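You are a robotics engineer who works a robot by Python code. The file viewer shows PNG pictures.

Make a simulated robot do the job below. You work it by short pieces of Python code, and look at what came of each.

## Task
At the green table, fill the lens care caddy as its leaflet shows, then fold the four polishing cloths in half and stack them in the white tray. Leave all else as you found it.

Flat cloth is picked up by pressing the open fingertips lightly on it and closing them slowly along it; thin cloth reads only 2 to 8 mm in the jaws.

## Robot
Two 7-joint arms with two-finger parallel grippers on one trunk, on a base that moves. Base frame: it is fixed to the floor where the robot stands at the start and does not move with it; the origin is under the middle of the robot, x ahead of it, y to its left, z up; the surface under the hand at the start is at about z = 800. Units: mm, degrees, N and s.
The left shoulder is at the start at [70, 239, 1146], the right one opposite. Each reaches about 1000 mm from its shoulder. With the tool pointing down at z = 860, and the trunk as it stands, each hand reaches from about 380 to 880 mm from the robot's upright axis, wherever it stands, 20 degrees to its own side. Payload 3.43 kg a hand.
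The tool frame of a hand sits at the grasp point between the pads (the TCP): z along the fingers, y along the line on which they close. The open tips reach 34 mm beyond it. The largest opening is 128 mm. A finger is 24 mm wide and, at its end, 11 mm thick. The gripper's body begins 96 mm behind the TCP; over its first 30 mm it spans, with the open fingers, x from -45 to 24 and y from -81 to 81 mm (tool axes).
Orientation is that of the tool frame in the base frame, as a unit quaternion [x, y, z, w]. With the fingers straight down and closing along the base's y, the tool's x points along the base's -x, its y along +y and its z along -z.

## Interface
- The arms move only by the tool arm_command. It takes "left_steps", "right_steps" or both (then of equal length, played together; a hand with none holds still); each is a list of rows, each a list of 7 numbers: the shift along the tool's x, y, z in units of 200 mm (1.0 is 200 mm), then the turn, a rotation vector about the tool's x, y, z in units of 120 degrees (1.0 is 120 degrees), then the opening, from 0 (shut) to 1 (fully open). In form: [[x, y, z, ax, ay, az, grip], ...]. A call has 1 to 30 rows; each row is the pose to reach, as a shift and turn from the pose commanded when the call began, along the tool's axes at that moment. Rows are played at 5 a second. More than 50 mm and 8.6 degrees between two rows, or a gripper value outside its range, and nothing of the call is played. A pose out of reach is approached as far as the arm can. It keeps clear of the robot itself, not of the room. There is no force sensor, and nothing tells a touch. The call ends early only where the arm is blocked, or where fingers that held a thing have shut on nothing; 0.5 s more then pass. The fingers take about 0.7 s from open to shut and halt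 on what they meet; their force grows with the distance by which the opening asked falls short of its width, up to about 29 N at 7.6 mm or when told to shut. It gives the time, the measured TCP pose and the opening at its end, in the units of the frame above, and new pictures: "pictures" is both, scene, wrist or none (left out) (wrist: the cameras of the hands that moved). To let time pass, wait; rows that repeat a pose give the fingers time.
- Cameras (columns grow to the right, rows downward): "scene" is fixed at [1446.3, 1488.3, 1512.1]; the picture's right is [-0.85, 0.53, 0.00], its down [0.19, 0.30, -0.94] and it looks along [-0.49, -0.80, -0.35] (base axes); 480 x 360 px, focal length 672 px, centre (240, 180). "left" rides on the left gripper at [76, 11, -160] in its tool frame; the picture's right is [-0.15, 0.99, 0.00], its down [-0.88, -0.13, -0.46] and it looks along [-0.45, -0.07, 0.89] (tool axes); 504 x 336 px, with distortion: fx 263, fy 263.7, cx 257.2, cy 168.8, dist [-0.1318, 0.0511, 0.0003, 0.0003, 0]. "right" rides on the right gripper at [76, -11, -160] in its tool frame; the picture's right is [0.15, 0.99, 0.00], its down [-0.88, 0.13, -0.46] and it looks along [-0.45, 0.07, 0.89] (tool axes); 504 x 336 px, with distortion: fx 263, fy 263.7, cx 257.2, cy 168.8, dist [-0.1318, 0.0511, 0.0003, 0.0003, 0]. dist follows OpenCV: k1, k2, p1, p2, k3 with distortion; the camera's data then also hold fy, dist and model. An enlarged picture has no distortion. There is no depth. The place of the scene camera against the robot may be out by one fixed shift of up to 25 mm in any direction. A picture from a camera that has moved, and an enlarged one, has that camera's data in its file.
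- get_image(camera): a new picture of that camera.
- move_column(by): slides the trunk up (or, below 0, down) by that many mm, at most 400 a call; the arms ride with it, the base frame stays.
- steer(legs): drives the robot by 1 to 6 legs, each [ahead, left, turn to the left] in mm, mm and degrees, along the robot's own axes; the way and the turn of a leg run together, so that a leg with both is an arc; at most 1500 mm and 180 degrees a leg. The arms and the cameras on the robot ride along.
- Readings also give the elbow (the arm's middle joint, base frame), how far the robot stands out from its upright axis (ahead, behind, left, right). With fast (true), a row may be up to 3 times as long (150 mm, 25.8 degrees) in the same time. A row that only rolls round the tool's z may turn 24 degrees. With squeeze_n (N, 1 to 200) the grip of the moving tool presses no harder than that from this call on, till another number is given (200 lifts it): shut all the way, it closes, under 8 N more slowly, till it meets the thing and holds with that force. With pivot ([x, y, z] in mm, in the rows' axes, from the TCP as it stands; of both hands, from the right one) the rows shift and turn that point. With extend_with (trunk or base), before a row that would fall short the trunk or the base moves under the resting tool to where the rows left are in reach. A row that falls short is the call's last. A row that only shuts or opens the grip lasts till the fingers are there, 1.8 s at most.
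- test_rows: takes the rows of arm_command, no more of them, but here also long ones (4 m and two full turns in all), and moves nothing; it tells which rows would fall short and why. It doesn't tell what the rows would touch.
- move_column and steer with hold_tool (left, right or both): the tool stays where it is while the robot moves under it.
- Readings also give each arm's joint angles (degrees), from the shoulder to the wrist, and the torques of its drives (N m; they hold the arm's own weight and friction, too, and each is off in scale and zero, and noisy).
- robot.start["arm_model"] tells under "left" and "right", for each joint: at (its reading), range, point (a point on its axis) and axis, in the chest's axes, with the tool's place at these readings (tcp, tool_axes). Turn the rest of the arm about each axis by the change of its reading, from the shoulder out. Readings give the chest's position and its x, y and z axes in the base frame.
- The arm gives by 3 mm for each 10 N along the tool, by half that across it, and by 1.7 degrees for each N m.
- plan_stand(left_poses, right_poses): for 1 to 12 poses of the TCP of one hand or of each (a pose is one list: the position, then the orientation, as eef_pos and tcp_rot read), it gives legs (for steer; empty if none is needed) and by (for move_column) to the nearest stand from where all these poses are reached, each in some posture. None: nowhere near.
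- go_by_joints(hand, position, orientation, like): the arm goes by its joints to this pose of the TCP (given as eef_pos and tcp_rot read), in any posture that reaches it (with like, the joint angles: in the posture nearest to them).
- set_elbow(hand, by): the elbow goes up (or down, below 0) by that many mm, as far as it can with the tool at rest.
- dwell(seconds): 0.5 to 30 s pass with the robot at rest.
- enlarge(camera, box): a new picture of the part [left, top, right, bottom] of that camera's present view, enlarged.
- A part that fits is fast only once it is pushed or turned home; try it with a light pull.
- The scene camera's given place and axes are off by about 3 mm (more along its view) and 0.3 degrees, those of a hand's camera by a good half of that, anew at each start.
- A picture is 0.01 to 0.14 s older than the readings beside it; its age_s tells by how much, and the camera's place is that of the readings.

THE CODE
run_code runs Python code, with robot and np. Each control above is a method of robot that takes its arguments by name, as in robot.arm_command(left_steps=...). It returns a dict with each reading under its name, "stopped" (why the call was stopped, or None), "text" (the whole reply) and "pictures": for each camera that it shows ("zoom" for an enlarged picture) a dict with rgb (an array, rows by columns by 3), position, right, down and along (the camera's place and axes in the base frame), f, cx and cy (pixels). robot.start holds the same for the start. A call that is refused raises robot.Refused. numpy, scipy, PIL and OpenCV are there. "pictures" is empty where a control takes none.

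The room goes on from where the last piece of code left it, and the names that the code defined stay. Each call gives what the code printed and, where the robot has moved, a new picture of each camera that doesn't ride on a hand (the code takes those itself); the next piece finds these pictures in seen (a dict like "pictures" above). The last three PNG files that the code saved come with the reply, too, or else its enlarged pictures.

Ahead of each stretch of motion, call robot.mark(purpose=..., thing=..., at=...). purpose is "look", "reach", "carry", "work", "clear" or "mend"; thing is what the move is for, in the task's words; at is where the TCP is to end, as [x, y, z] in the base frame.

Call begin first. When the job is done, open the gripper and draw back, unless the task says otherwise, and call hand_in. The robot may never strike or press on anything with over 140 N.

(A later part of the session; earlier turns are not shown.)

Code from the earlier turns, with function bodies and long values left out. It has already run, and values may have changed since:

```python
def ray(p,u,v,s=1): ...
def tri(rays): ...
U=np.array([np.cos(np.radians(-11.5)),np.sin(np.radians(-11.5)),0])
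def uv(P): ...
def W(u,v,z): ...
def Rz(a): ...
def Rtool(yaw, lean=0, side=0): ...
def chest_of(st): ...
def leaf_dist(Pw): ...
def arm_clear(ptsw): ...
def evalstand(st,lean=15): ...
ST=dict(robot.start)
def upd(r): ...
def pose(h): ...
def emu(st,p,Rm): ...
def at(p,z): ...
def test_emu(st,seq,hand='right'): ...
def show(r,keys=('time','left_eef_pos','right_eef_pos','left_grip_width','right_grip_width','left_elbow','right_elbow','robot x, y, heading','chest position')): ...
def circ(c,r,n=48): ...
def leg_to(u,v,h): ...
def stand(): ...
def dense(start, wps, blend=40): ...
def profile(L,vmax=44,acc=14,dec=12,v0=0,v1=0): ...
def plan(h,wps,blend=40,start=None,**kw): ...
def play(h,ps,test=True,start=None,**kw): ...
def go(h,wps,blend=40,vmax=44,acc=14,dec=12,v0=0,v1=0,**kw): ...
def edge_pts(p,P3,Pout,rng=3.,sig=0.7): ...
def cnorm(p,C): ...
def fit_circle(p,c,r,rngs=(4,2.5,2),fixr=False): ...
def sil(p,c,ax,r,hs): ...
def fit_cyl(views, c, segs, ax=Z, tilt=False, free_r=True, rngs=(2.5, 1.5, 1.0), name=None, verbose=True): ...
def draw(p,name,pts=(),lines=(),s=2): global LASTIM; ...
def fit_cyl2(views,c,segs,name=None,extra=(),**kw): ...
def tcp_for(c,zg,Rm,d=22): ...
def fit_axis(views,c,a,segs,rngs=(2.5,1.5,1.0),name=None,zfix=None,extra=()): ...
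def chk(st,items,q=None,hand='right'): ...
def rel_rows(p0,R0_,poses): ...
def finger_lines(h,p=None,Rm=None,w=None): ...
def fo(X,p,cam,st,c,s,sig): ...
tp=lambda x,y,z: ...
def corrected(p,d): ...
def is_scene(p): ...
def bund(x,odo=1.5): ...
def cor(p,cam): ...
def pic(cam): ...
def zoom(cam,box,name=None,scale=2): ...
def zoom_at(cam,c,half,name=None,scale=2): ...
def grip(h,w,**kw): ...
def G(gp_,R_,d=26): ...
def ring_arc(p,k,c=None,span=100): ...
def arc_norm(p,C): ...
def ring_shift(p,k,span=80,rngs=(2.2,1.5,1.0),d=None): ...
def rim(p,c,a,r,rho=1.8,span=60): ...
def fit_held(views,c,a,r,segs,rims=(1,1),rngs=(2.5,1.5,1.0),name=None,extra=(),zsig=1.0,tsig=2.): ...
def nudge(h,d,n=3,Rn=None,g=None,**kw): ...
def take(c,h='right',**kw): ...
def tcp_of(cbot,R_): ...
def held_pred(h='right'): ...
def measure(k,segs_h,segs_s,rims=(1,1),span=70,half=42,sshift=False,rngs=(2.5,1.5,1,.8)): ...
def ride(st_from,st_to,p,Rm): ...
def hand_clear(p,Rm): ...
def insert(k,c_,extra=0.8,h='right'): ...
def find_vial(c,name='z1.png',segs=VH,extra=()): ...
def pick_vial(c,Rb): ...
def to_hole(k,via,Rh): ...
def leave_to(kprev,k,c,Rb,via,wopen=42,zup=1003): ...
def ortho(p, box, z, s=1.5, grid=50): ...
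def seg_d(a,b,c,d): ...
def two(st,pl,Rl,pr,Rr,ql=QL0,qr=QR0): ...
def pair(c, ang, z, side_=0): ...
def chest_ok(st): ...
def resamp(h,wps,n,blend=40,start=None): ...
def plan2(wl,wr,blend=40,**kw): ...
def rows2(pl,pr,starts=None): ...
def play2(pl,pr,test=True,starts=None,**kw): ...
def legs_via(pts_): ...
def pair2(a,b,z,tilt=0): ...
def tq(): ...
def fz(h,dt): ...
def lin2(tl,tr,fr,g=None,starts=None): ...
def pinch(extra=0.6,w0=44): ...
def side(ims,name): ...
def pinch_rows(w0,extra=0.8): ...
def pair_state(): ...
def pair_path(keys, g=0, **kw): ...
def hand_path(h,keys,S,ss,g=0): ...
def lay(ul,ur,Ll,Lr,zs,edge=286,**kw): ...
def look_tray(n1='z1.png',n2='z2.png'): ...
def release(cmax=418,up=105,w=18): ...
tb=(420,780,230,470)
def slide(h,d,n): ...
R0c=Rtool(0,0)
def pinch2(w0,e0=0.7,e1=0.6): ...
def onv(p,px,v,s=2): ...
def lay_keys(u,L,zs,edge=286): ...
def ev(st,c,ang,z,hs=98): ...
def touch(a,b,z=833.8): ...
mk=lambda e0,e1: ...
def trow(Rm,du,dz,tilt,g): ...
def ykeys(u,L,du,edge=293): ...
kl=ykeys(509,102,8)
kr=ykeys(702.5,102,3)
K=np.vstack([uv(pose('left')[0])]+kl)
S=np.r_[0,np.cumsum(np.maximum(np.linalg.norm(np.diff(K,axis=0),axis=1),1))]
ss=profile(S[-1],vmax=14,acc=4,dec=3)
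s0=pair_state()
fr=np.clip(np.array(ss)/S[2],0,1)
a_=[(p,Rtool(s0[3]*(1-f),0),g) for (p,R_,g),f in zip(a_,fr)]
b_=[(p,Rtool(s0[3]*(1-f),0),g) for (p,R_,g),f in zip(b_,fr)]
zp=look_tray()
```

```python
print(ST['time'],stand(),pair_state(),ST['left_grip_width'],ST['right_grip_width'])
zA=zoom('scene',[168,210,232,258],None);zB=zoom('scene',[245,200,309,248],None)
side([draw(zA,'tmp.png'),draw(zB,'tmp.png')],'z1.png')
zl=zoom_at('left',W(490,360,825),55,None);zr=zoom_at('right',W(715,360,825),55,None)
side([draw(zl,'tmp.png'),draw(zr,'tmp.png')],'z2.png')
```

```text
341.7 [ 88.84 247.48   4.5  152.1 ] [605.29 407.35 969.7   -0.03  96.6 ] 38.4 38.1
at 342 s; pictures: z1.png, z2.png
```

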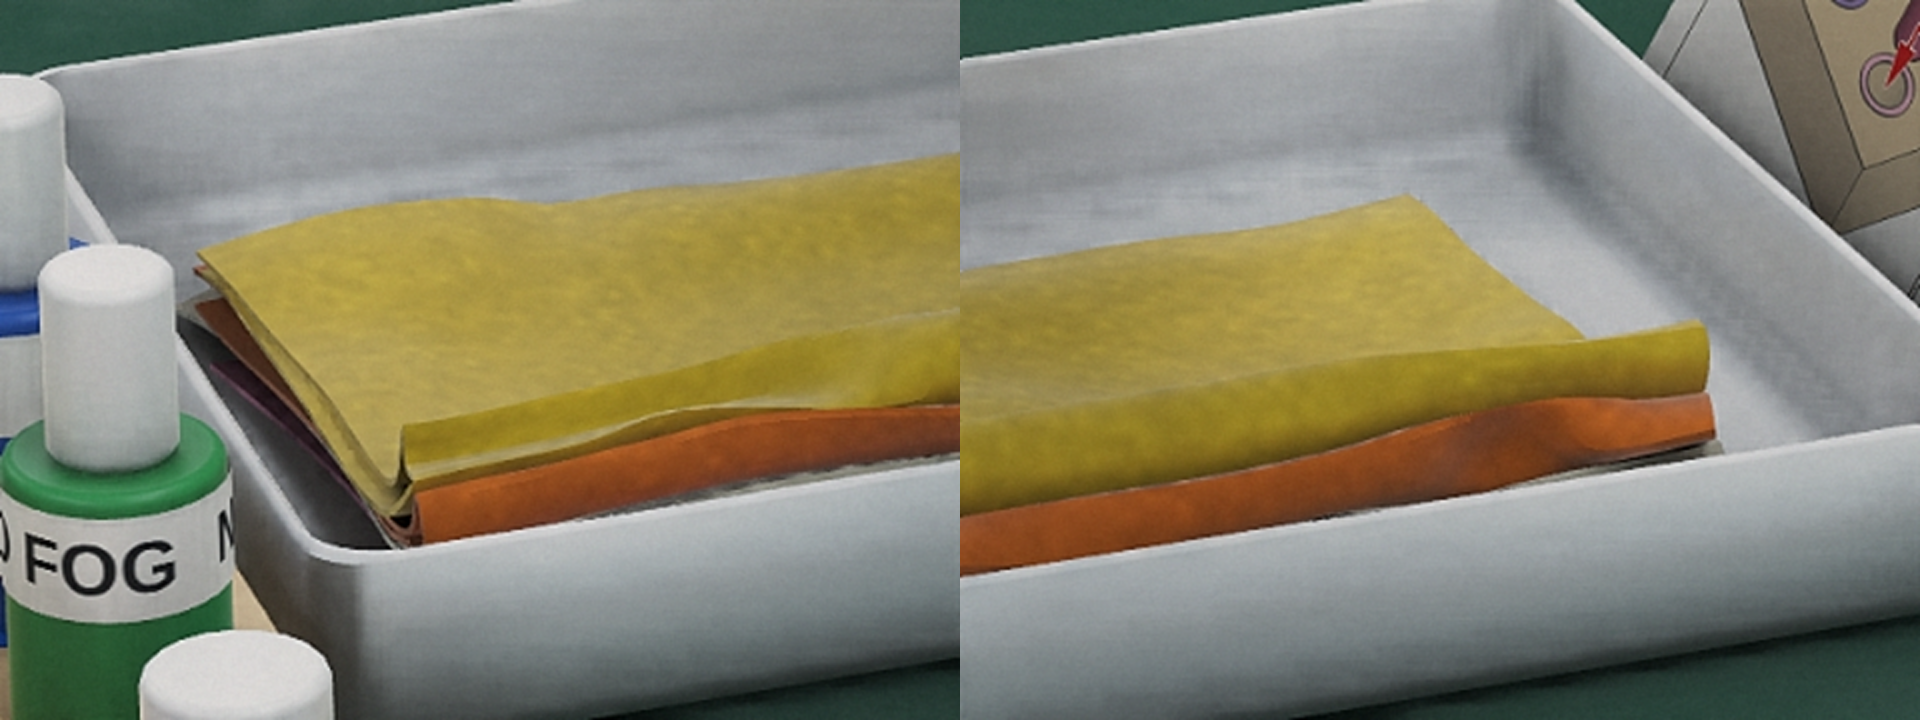

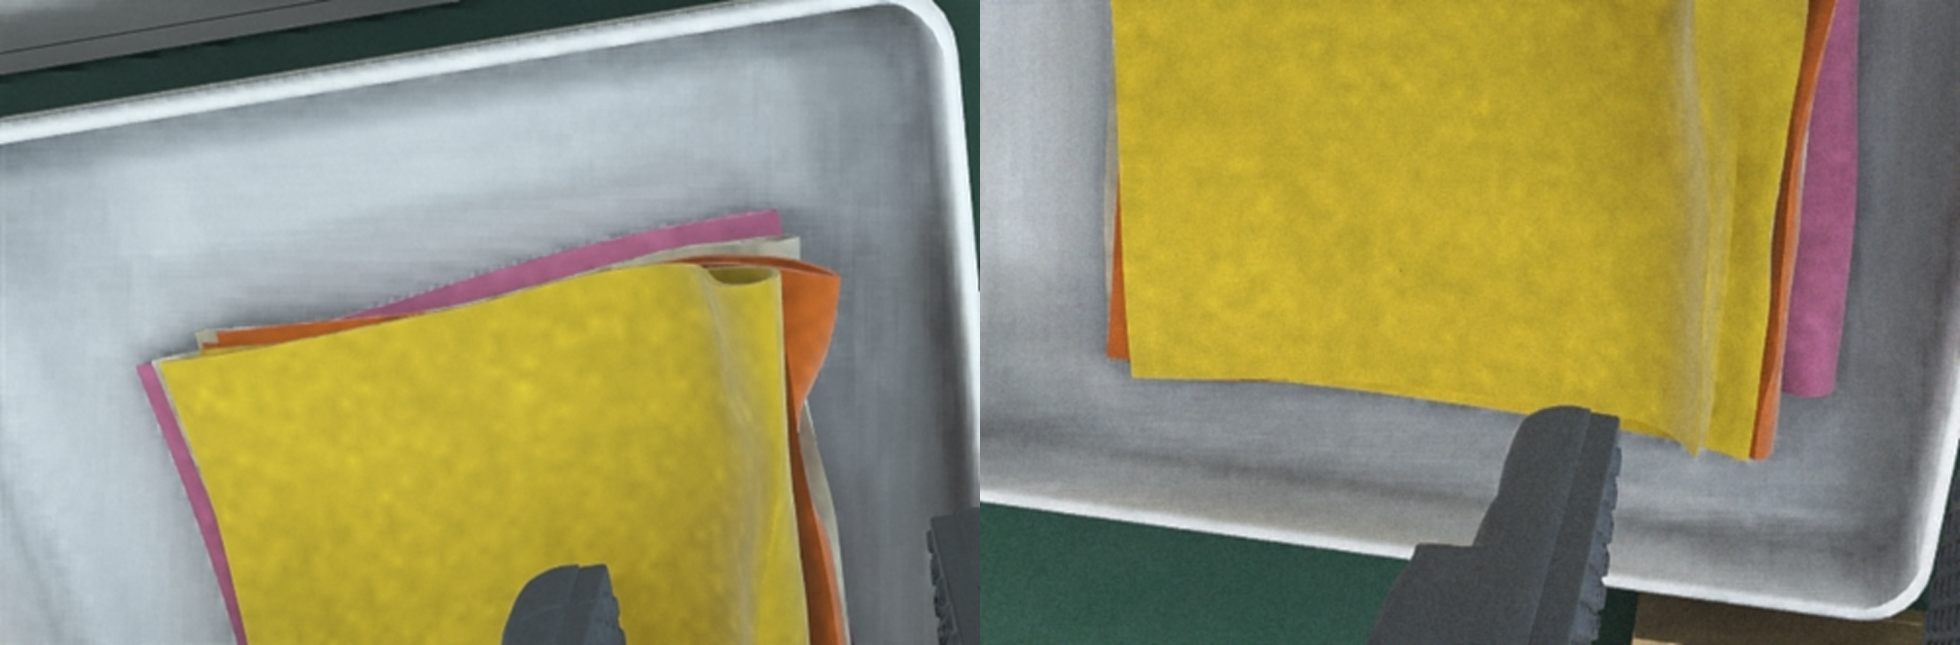

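```python
sc=2*1960/2016
for nm,(p1,a),(p2,b) in [('far fold top',(zA,(405,427)),(zr,(720,455))),('far fold low',(zA,(412,480)),(zr,(770,458))),('far orange fold',(zA,(418,497)),(zr,(785,457))),('far free',(zA,(198,250)),(zr,(153,377))),('near fold top',(zB,(740,324)),(zl,(770,275))),('near orange fold',(zB,(750,397)),(zl,(838,276))),('near free',(zB,(448,195)),(zl,(160,362)))]:
    X,e=tri([ray(p1,a[0],a[1],2),ray(p2,b[0],b[1],sc)]);print(nm,uv(X).round(),e)
def onu(p,px,u,s=2):
    o,d=ray(p,px[0],px[1],s);t=(u-o@U)/(d@U);return uv(o+t*d)
for px in [(198,250),(300,370),(385,480),(405,427),(385,513),(400,535),(418,497)]: print(px,onu(zA,px,730).round())
for px,v in [((800,340),392),((940,312),390)]: print(px,onv(zA,px,v).round())
for px,v in [((20,415),393),((300,375),395),((490,348),400),((740,324),406)]: print(px,onv(zB,px,v).round())
```

```text
far fold top [728. 400. 834.] [0.1, 0.1]
far fold low [730. 409. 829.] [0.5, 0.5]
far orange fold [730. 412. 827.] [0.4, 0.4]
far free [733. 297. 820.] [0.0, 0.0]
near fold top [483. 410. 842.] [0.0, 0.0]
near orange fold [486. 421. 834.] [0.0, 0.0]
near free [485. 295. 818.] [0.6, 0.6]
(198, 250) [730. 285. 814.]
(300, 370) [730. 346. 819.]
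(385, 480) [730. 393. 822.]
(405, 427) [730. 405. 836.]
(385, 513) [730. 393. 816.]
(400, 535) [730. 401. 816.]
(418, 497) [730. 411. 827.]
(800, 340) [662. 392. 834.]
(940, 312) [638. 390. 834.]
(20, 415) [600. 393. 837.]
(300, 375) [553. 395. 837.]
(490, 348) [522. 400. 839.]
(740, 324) [481. 406. 840.]
at 342 s; pictures: none, as the robot has not moved
```

```python
robot.mark(purpose='work',thing='fold of the stacked polishing cloths',at=list(map(float,W(712,403,856))))
pl0=uv(pose('left')[0]);pr0=uv(pose('right')[0])
L_=[(507,406,960,30),(504,403,938,16),(501,399,914,0),(499,397,894,0),(498,398,881,0),(498,401,871,0),(498,405,863,0),(498,407.5,857.5,0),(498,408,854.5,0),(498,408,854,0)]
R_=[(703,405,960,30),(706,400,938,16),(709,395,914,0),(711,392,892,0),(712,392,878,0),(712,395,869,0),(712,399.5,862.5,0),(712,402.5,858,0),(712,403,855.5,0),(712,403,855,0)]
tA=tq()
play2([(W(u,v,z),R0c,g) for u,v,z,g in L_],[(W(u,v,z),R0c,g) for u,v,z,g in R_])
zp=look_tray()
```

```text
left t 344.8 rows 10 uv [497.84 407.54 854.5 ] err [-0.16 -0.46  0.5 ] rot [-0.19  0.37  0.02] grip 0.0 elbow [ 487.  729. 1198.] q [  76.   33. -111.  126.   63.  -74.   94.] clear 120
right t 344.8 rows 10 uv [712.22 402.68 854.8 ] err [ 0.22 -0.32 -0.2 ] rot [-0.19  0.36 -0.09] grip 0.0 elbow [ 581.   97. 1166.] q [  72.   -3.  -94.   64. -105.   79. -107.] clear 217
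at 345 s; pictures: scene, z1.png, z2.png
```

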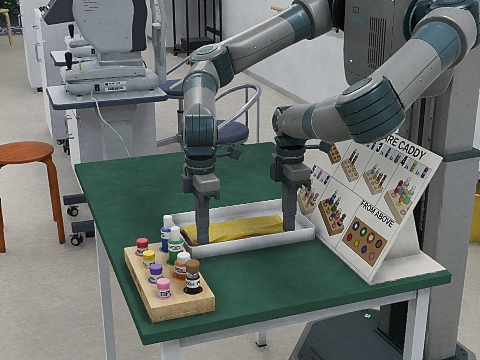

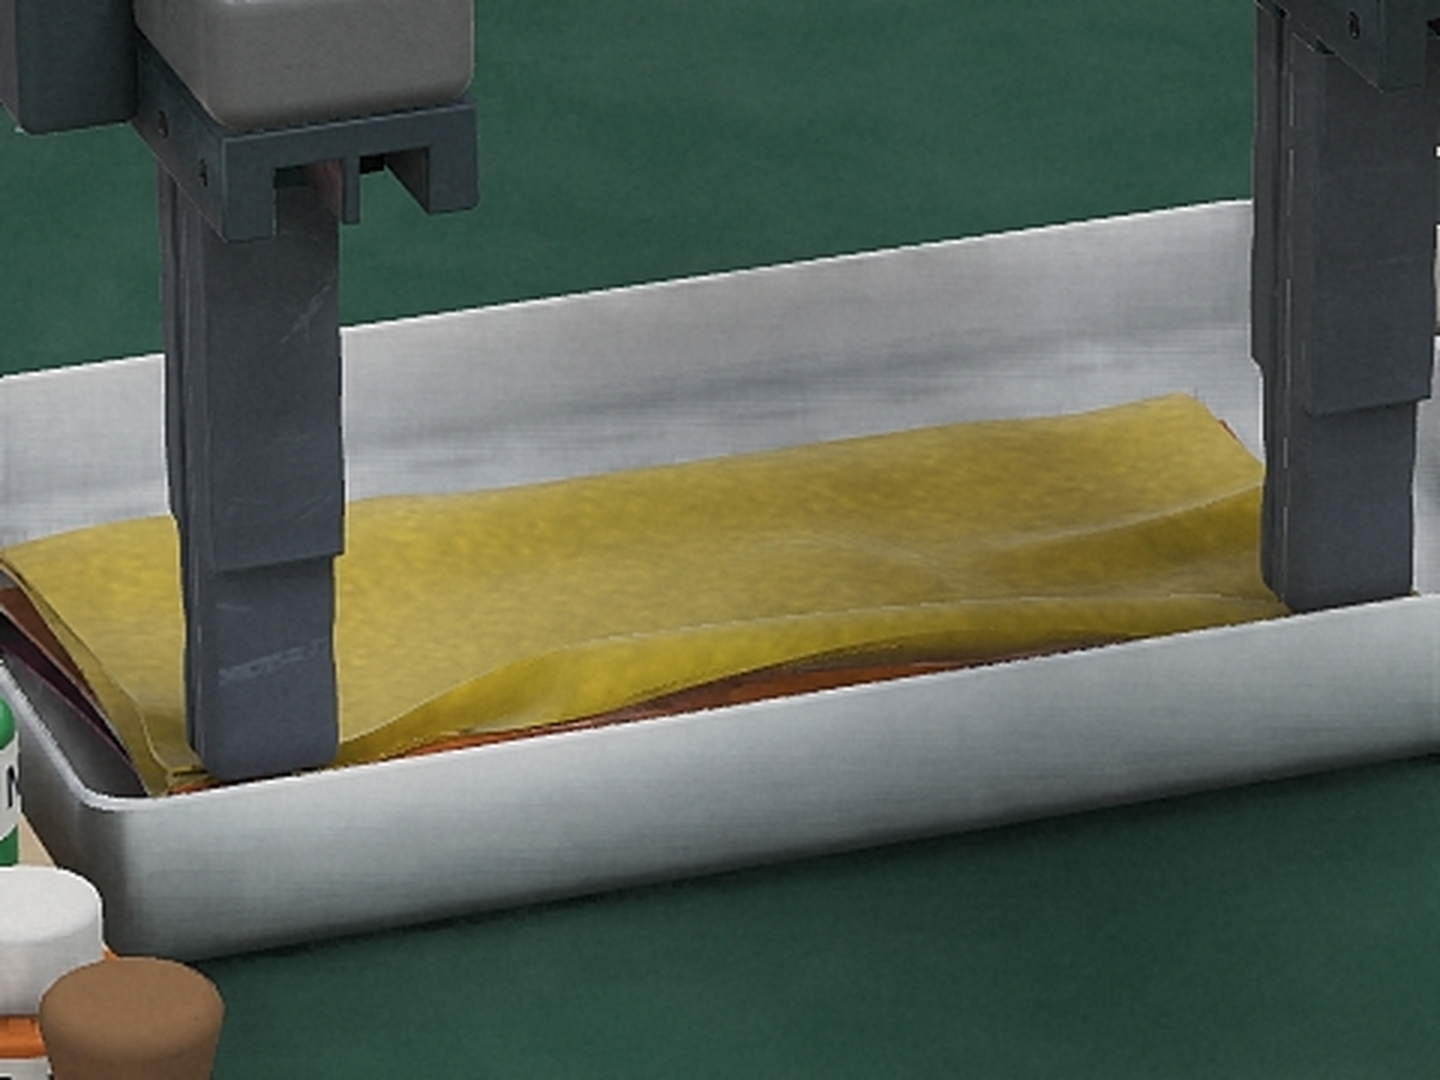

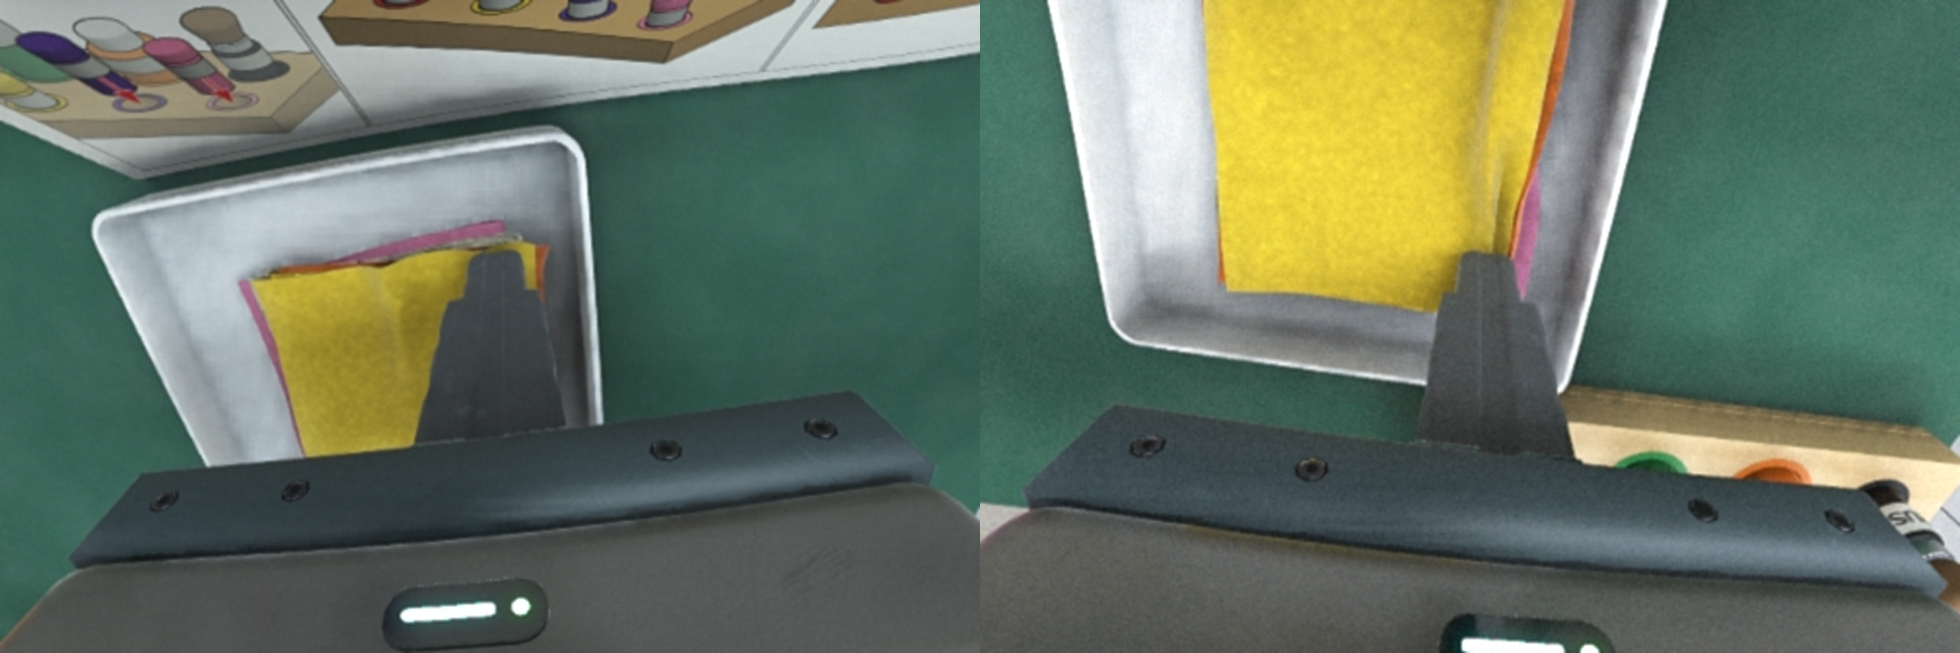

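```python
robot.mark(purpose='clear',thing='stacked polishing cloths',at=list(map(float,W(712,385,990))))
L_=[(498,410.5,854.8,0),(498,413,857,0),(498,414,865,0),(499,413,882,0),(502,409,908,18),(507,402,938,42),(512,394,964,62),(515,388,981,74),(516,385,990,80)]
R_=[(712,404,855.5,0),(712,405,858,0),(712,406,866,0),(712,406,883,0),(712,403,908,18),(712,398,938,42),(712,392,964,62),(712,387,981,74),(712,385,990,80)]
play2([(W(u,v,z),R0c,g) for u,v,z,g in L_],[(W(u,v,z),R0c,g) for u,v,z,g in R_])
zp=look_tray()
zl=zoom_at('left',W(490,360,825),55,None);zr=zoom_at('right',W(715,360,825),55,None)
side([draw(zl,'tmp.png'),draw(zr,'tmp.png')],'z3.png')
```

```text
left t 347.1 rows 9 uv [515.77 385.16 989.6 ] err [-0.23  0.16 -0.4 ] rot [-0.1   0.13  0.02] grip 79.7 elbow [ 508.  717. 1288.] q [  90.   32. -102.  131.   81.  -81.   95.] clear 164
right t 347.1 rows 9 uv [711.14 384.91 990.3 ] err [-0.86 -0.09  0.3 ] rot [-0.05 -0.46  0.36] grip 80.3 elbow [ 604.   61. 1238.] q [  82.    2.  -88.   76.  -99.   89. -102.] clear 251
at 347 s; pictures: scene, z1.png, z2.png, z3.png
```

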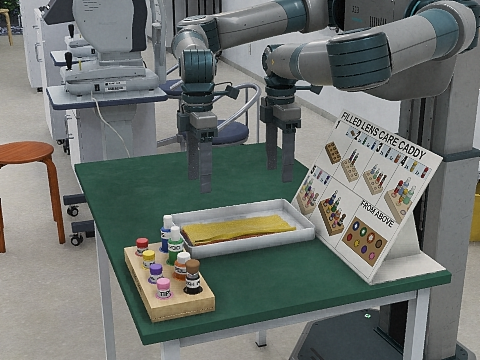

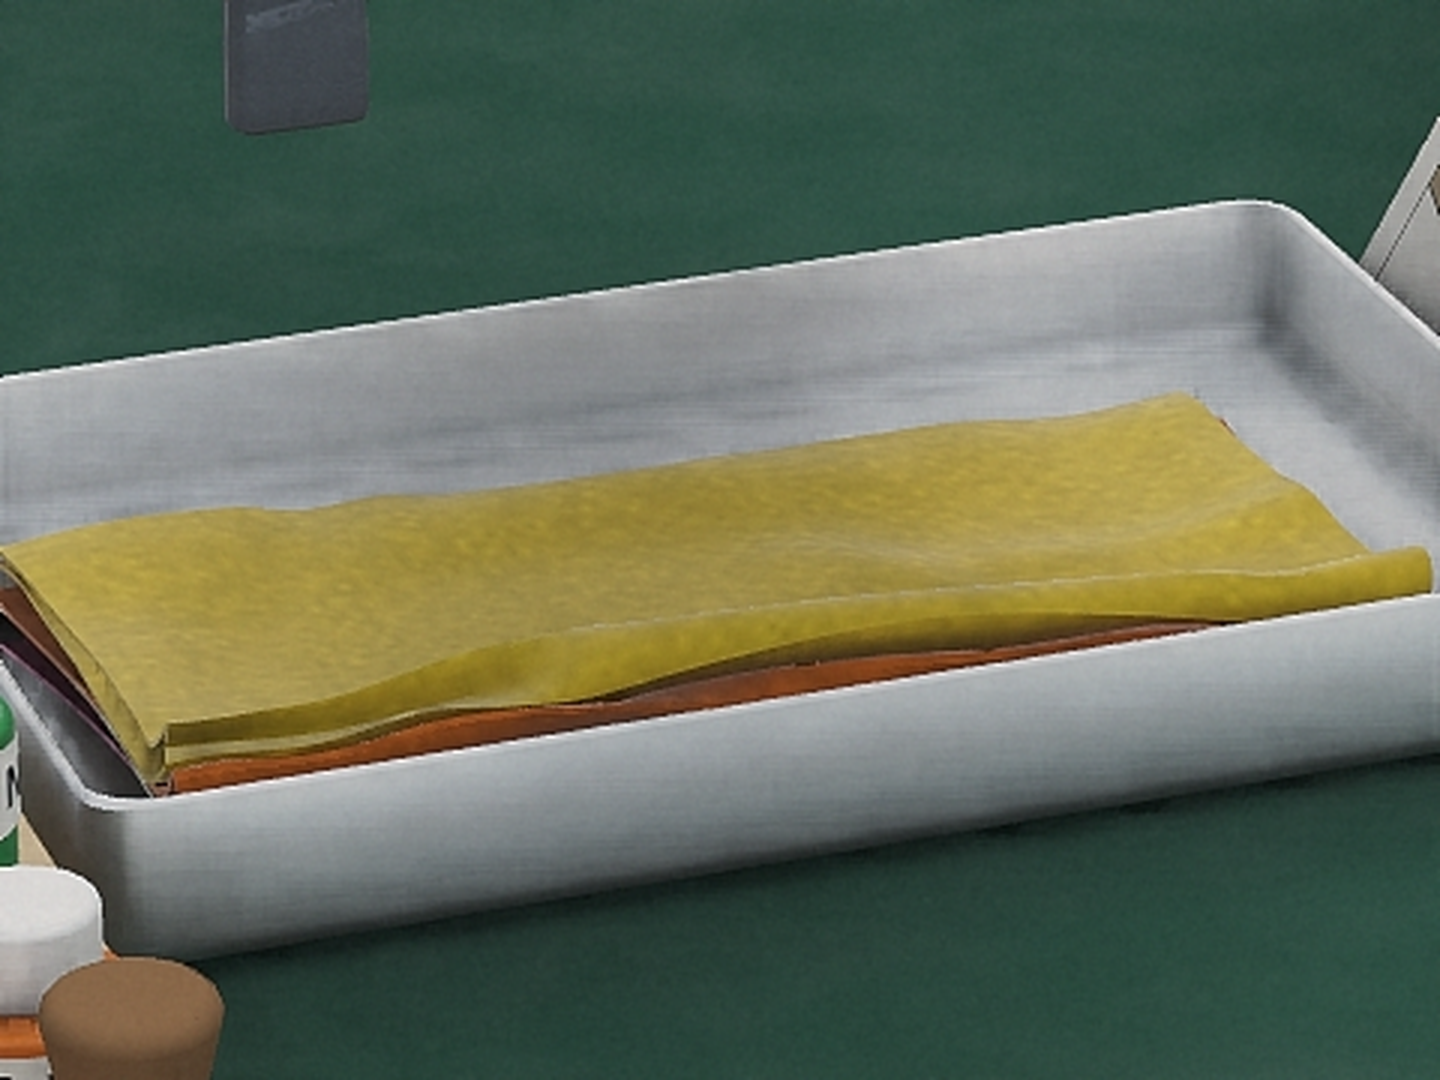

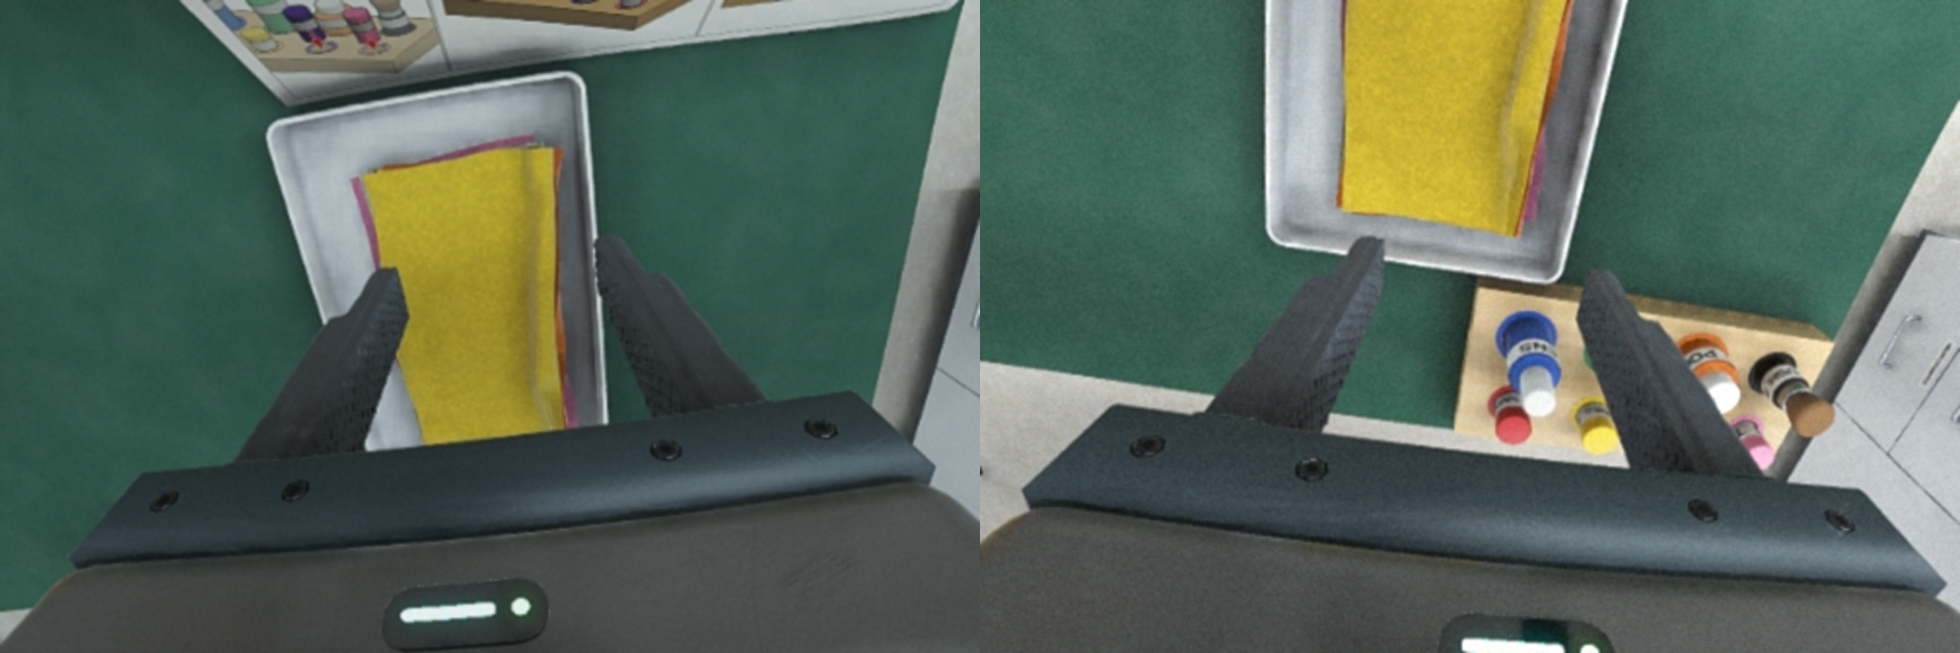

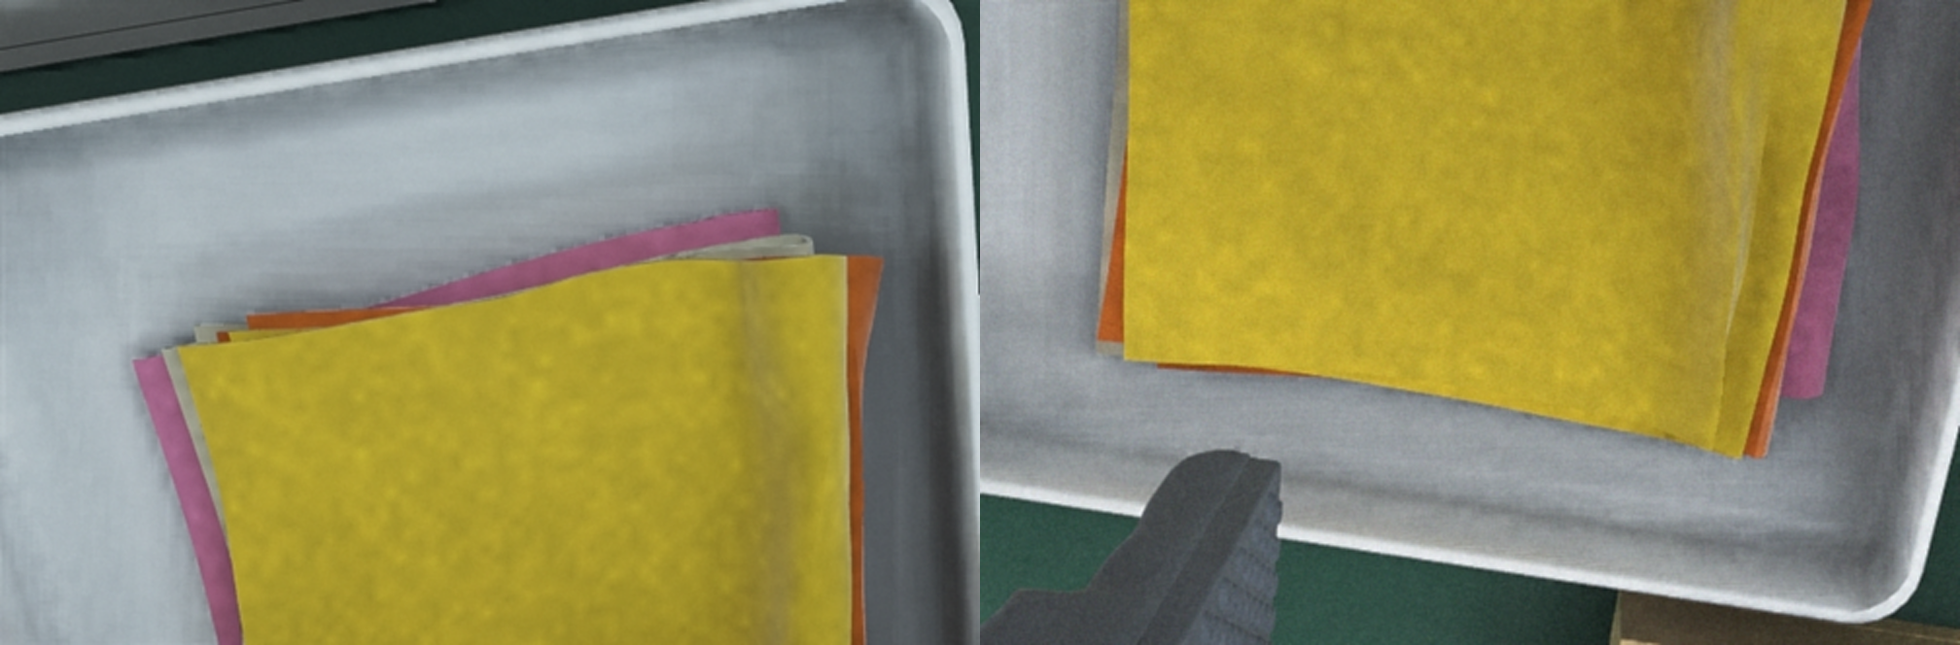

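```python
robot.mark(purpose='clear',thing='stacked polishing cloths',at=list(map(float,W(660,150,1050))))
a_,b_=plan2([(W(520,250,1050),Rtool(-25,0),128)],[(W(695,150,1050),Rtool(-25,0),128)],vmax=36)
print([round(hand_clear(p,R_)) for p,R_,g in a_],[round(np.linalg.norm(x[0]-y[0])) for x,y in zip(a_,b_)])
play2(a_,b_)
zA=zoom('scene',[110,205,270,325],None);zB=zoom('scene',[280,100,460,290],None)
side([draw(zA,'tmp.png'),draw(zB,'tmp.png')],'z1.png')
from PIL import Image
s_now=robot.get_image(camera='scene')['pictures']['scene']['rgb'];s_0=robot.start['pictures']['scene']['rgb']
Image.fromarray(np.hstack([s_0,s_now])).resize((1920,720),Image.LANCZOS).save('z2.png')
side([draw(pic('left'),'tmp.png'),draw(pic('right'),'tmp.png')],'z3.png')
```

```text
[140, 142, 144, 147, 149, 152, 157, 161, 164] [194, 193, 192, 192, 193, 195, 198, 200, 202]
left t 350.1 rows 9 uv [ 520.04  249.79 1048.9 ] err [ 0.04 -0.21 -1.1 ] rot [ 0.29 -0.22  0.28] grip 125.4 elbow [ 563.  581. 1327.] q [ 94.  12. -96. 121.  90. -84.  79.] clear 178
right t 350.1 rows 9 uv [ 694.58  149.78 1049.8 ] err [-0.42 -0.22 -0.2 ] rot [ 0.14  0.07 -0.12] grip 128.0 elbow [ 571. -167. 1267.] q [ 84.  33. -84. 104. -94.  94. -80.] clear 291
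at 350 s; pictures: scene, z1.png, z2.png, z3.png
```

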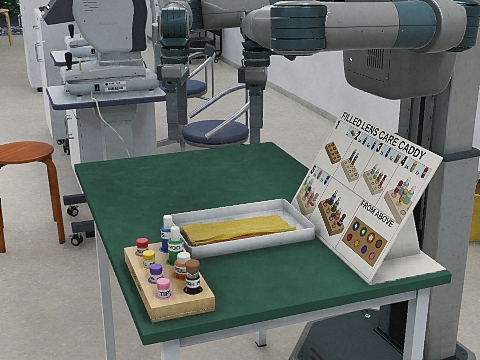

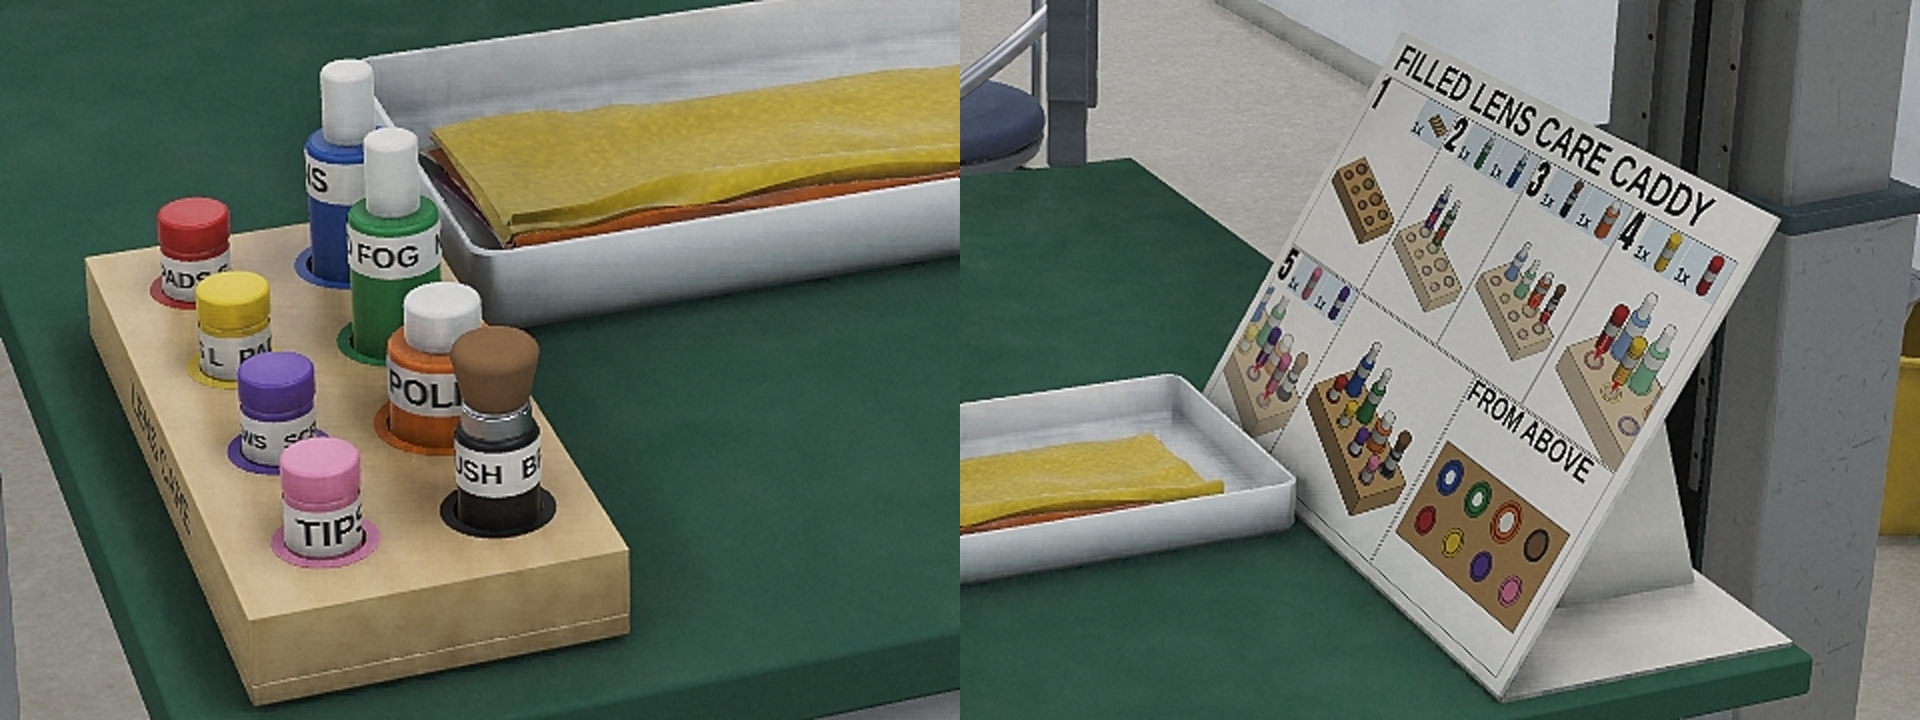

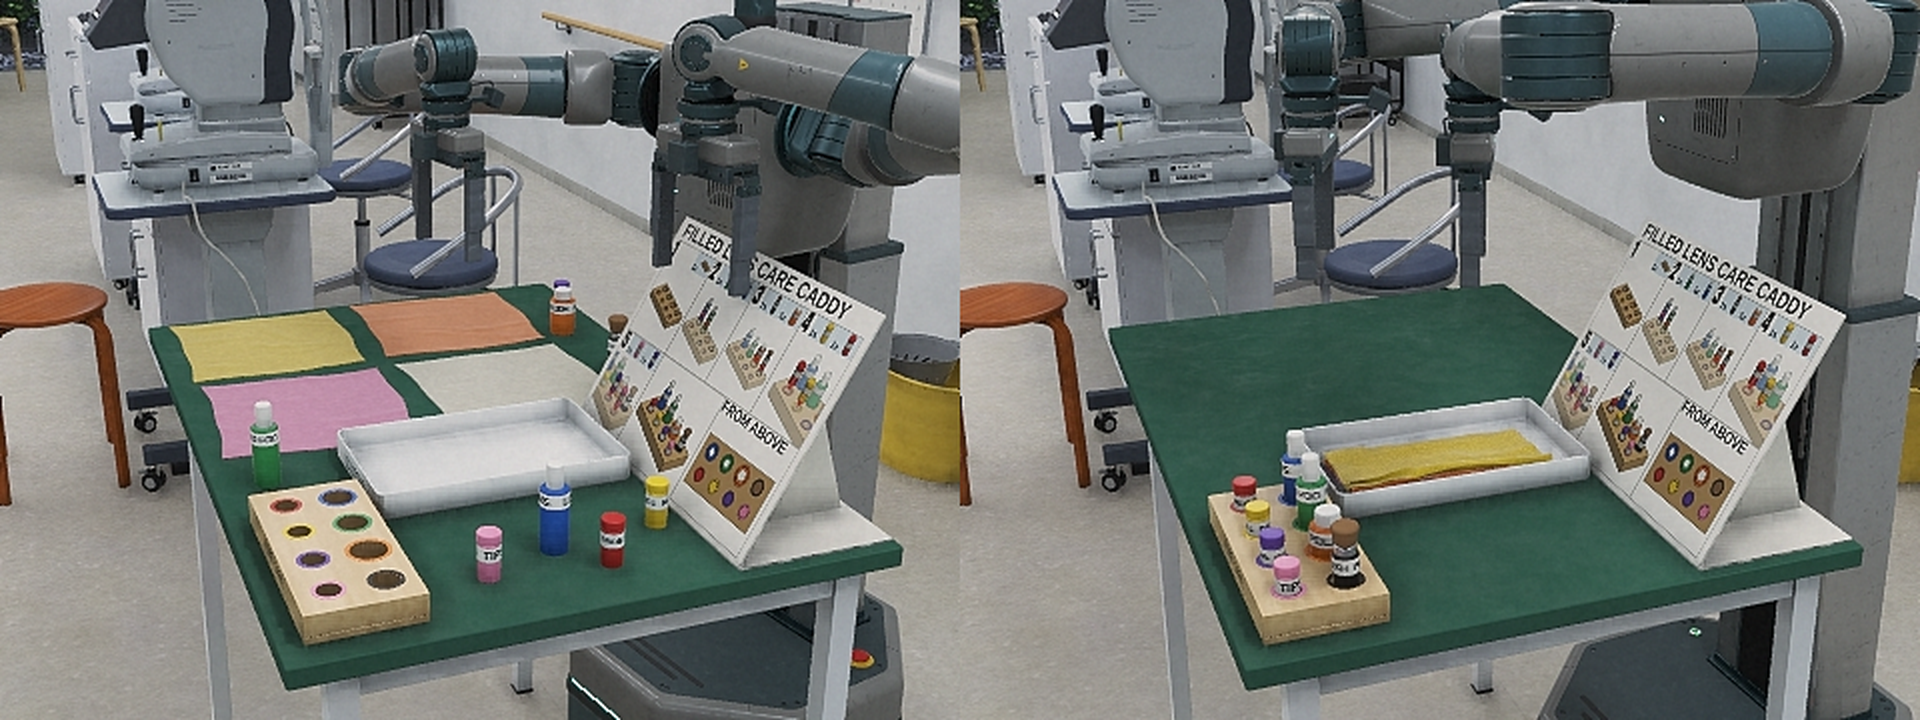

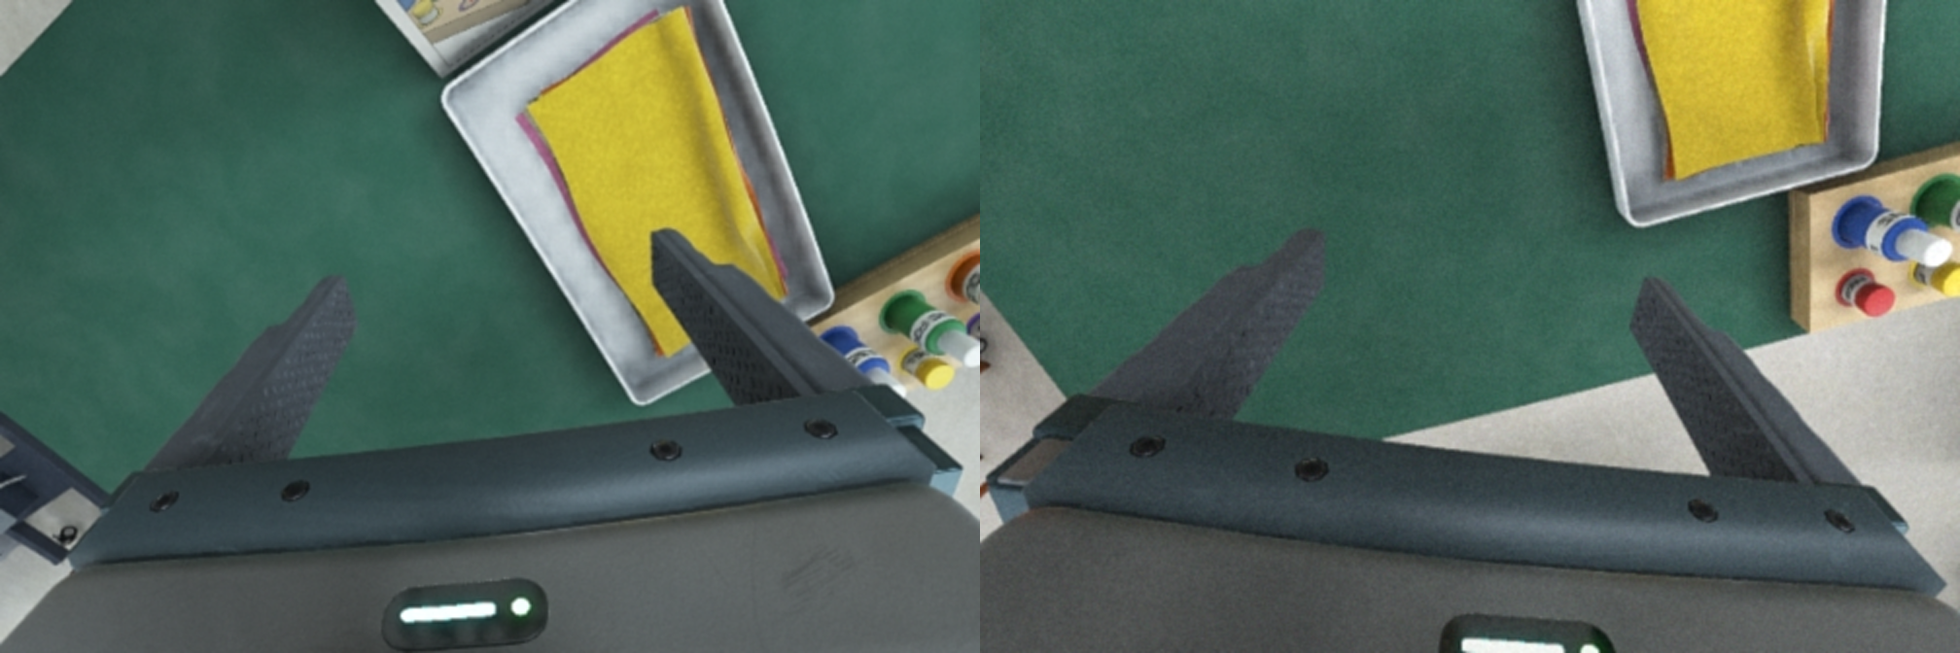

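Request:
hand_in()

```text
Handed in.
```

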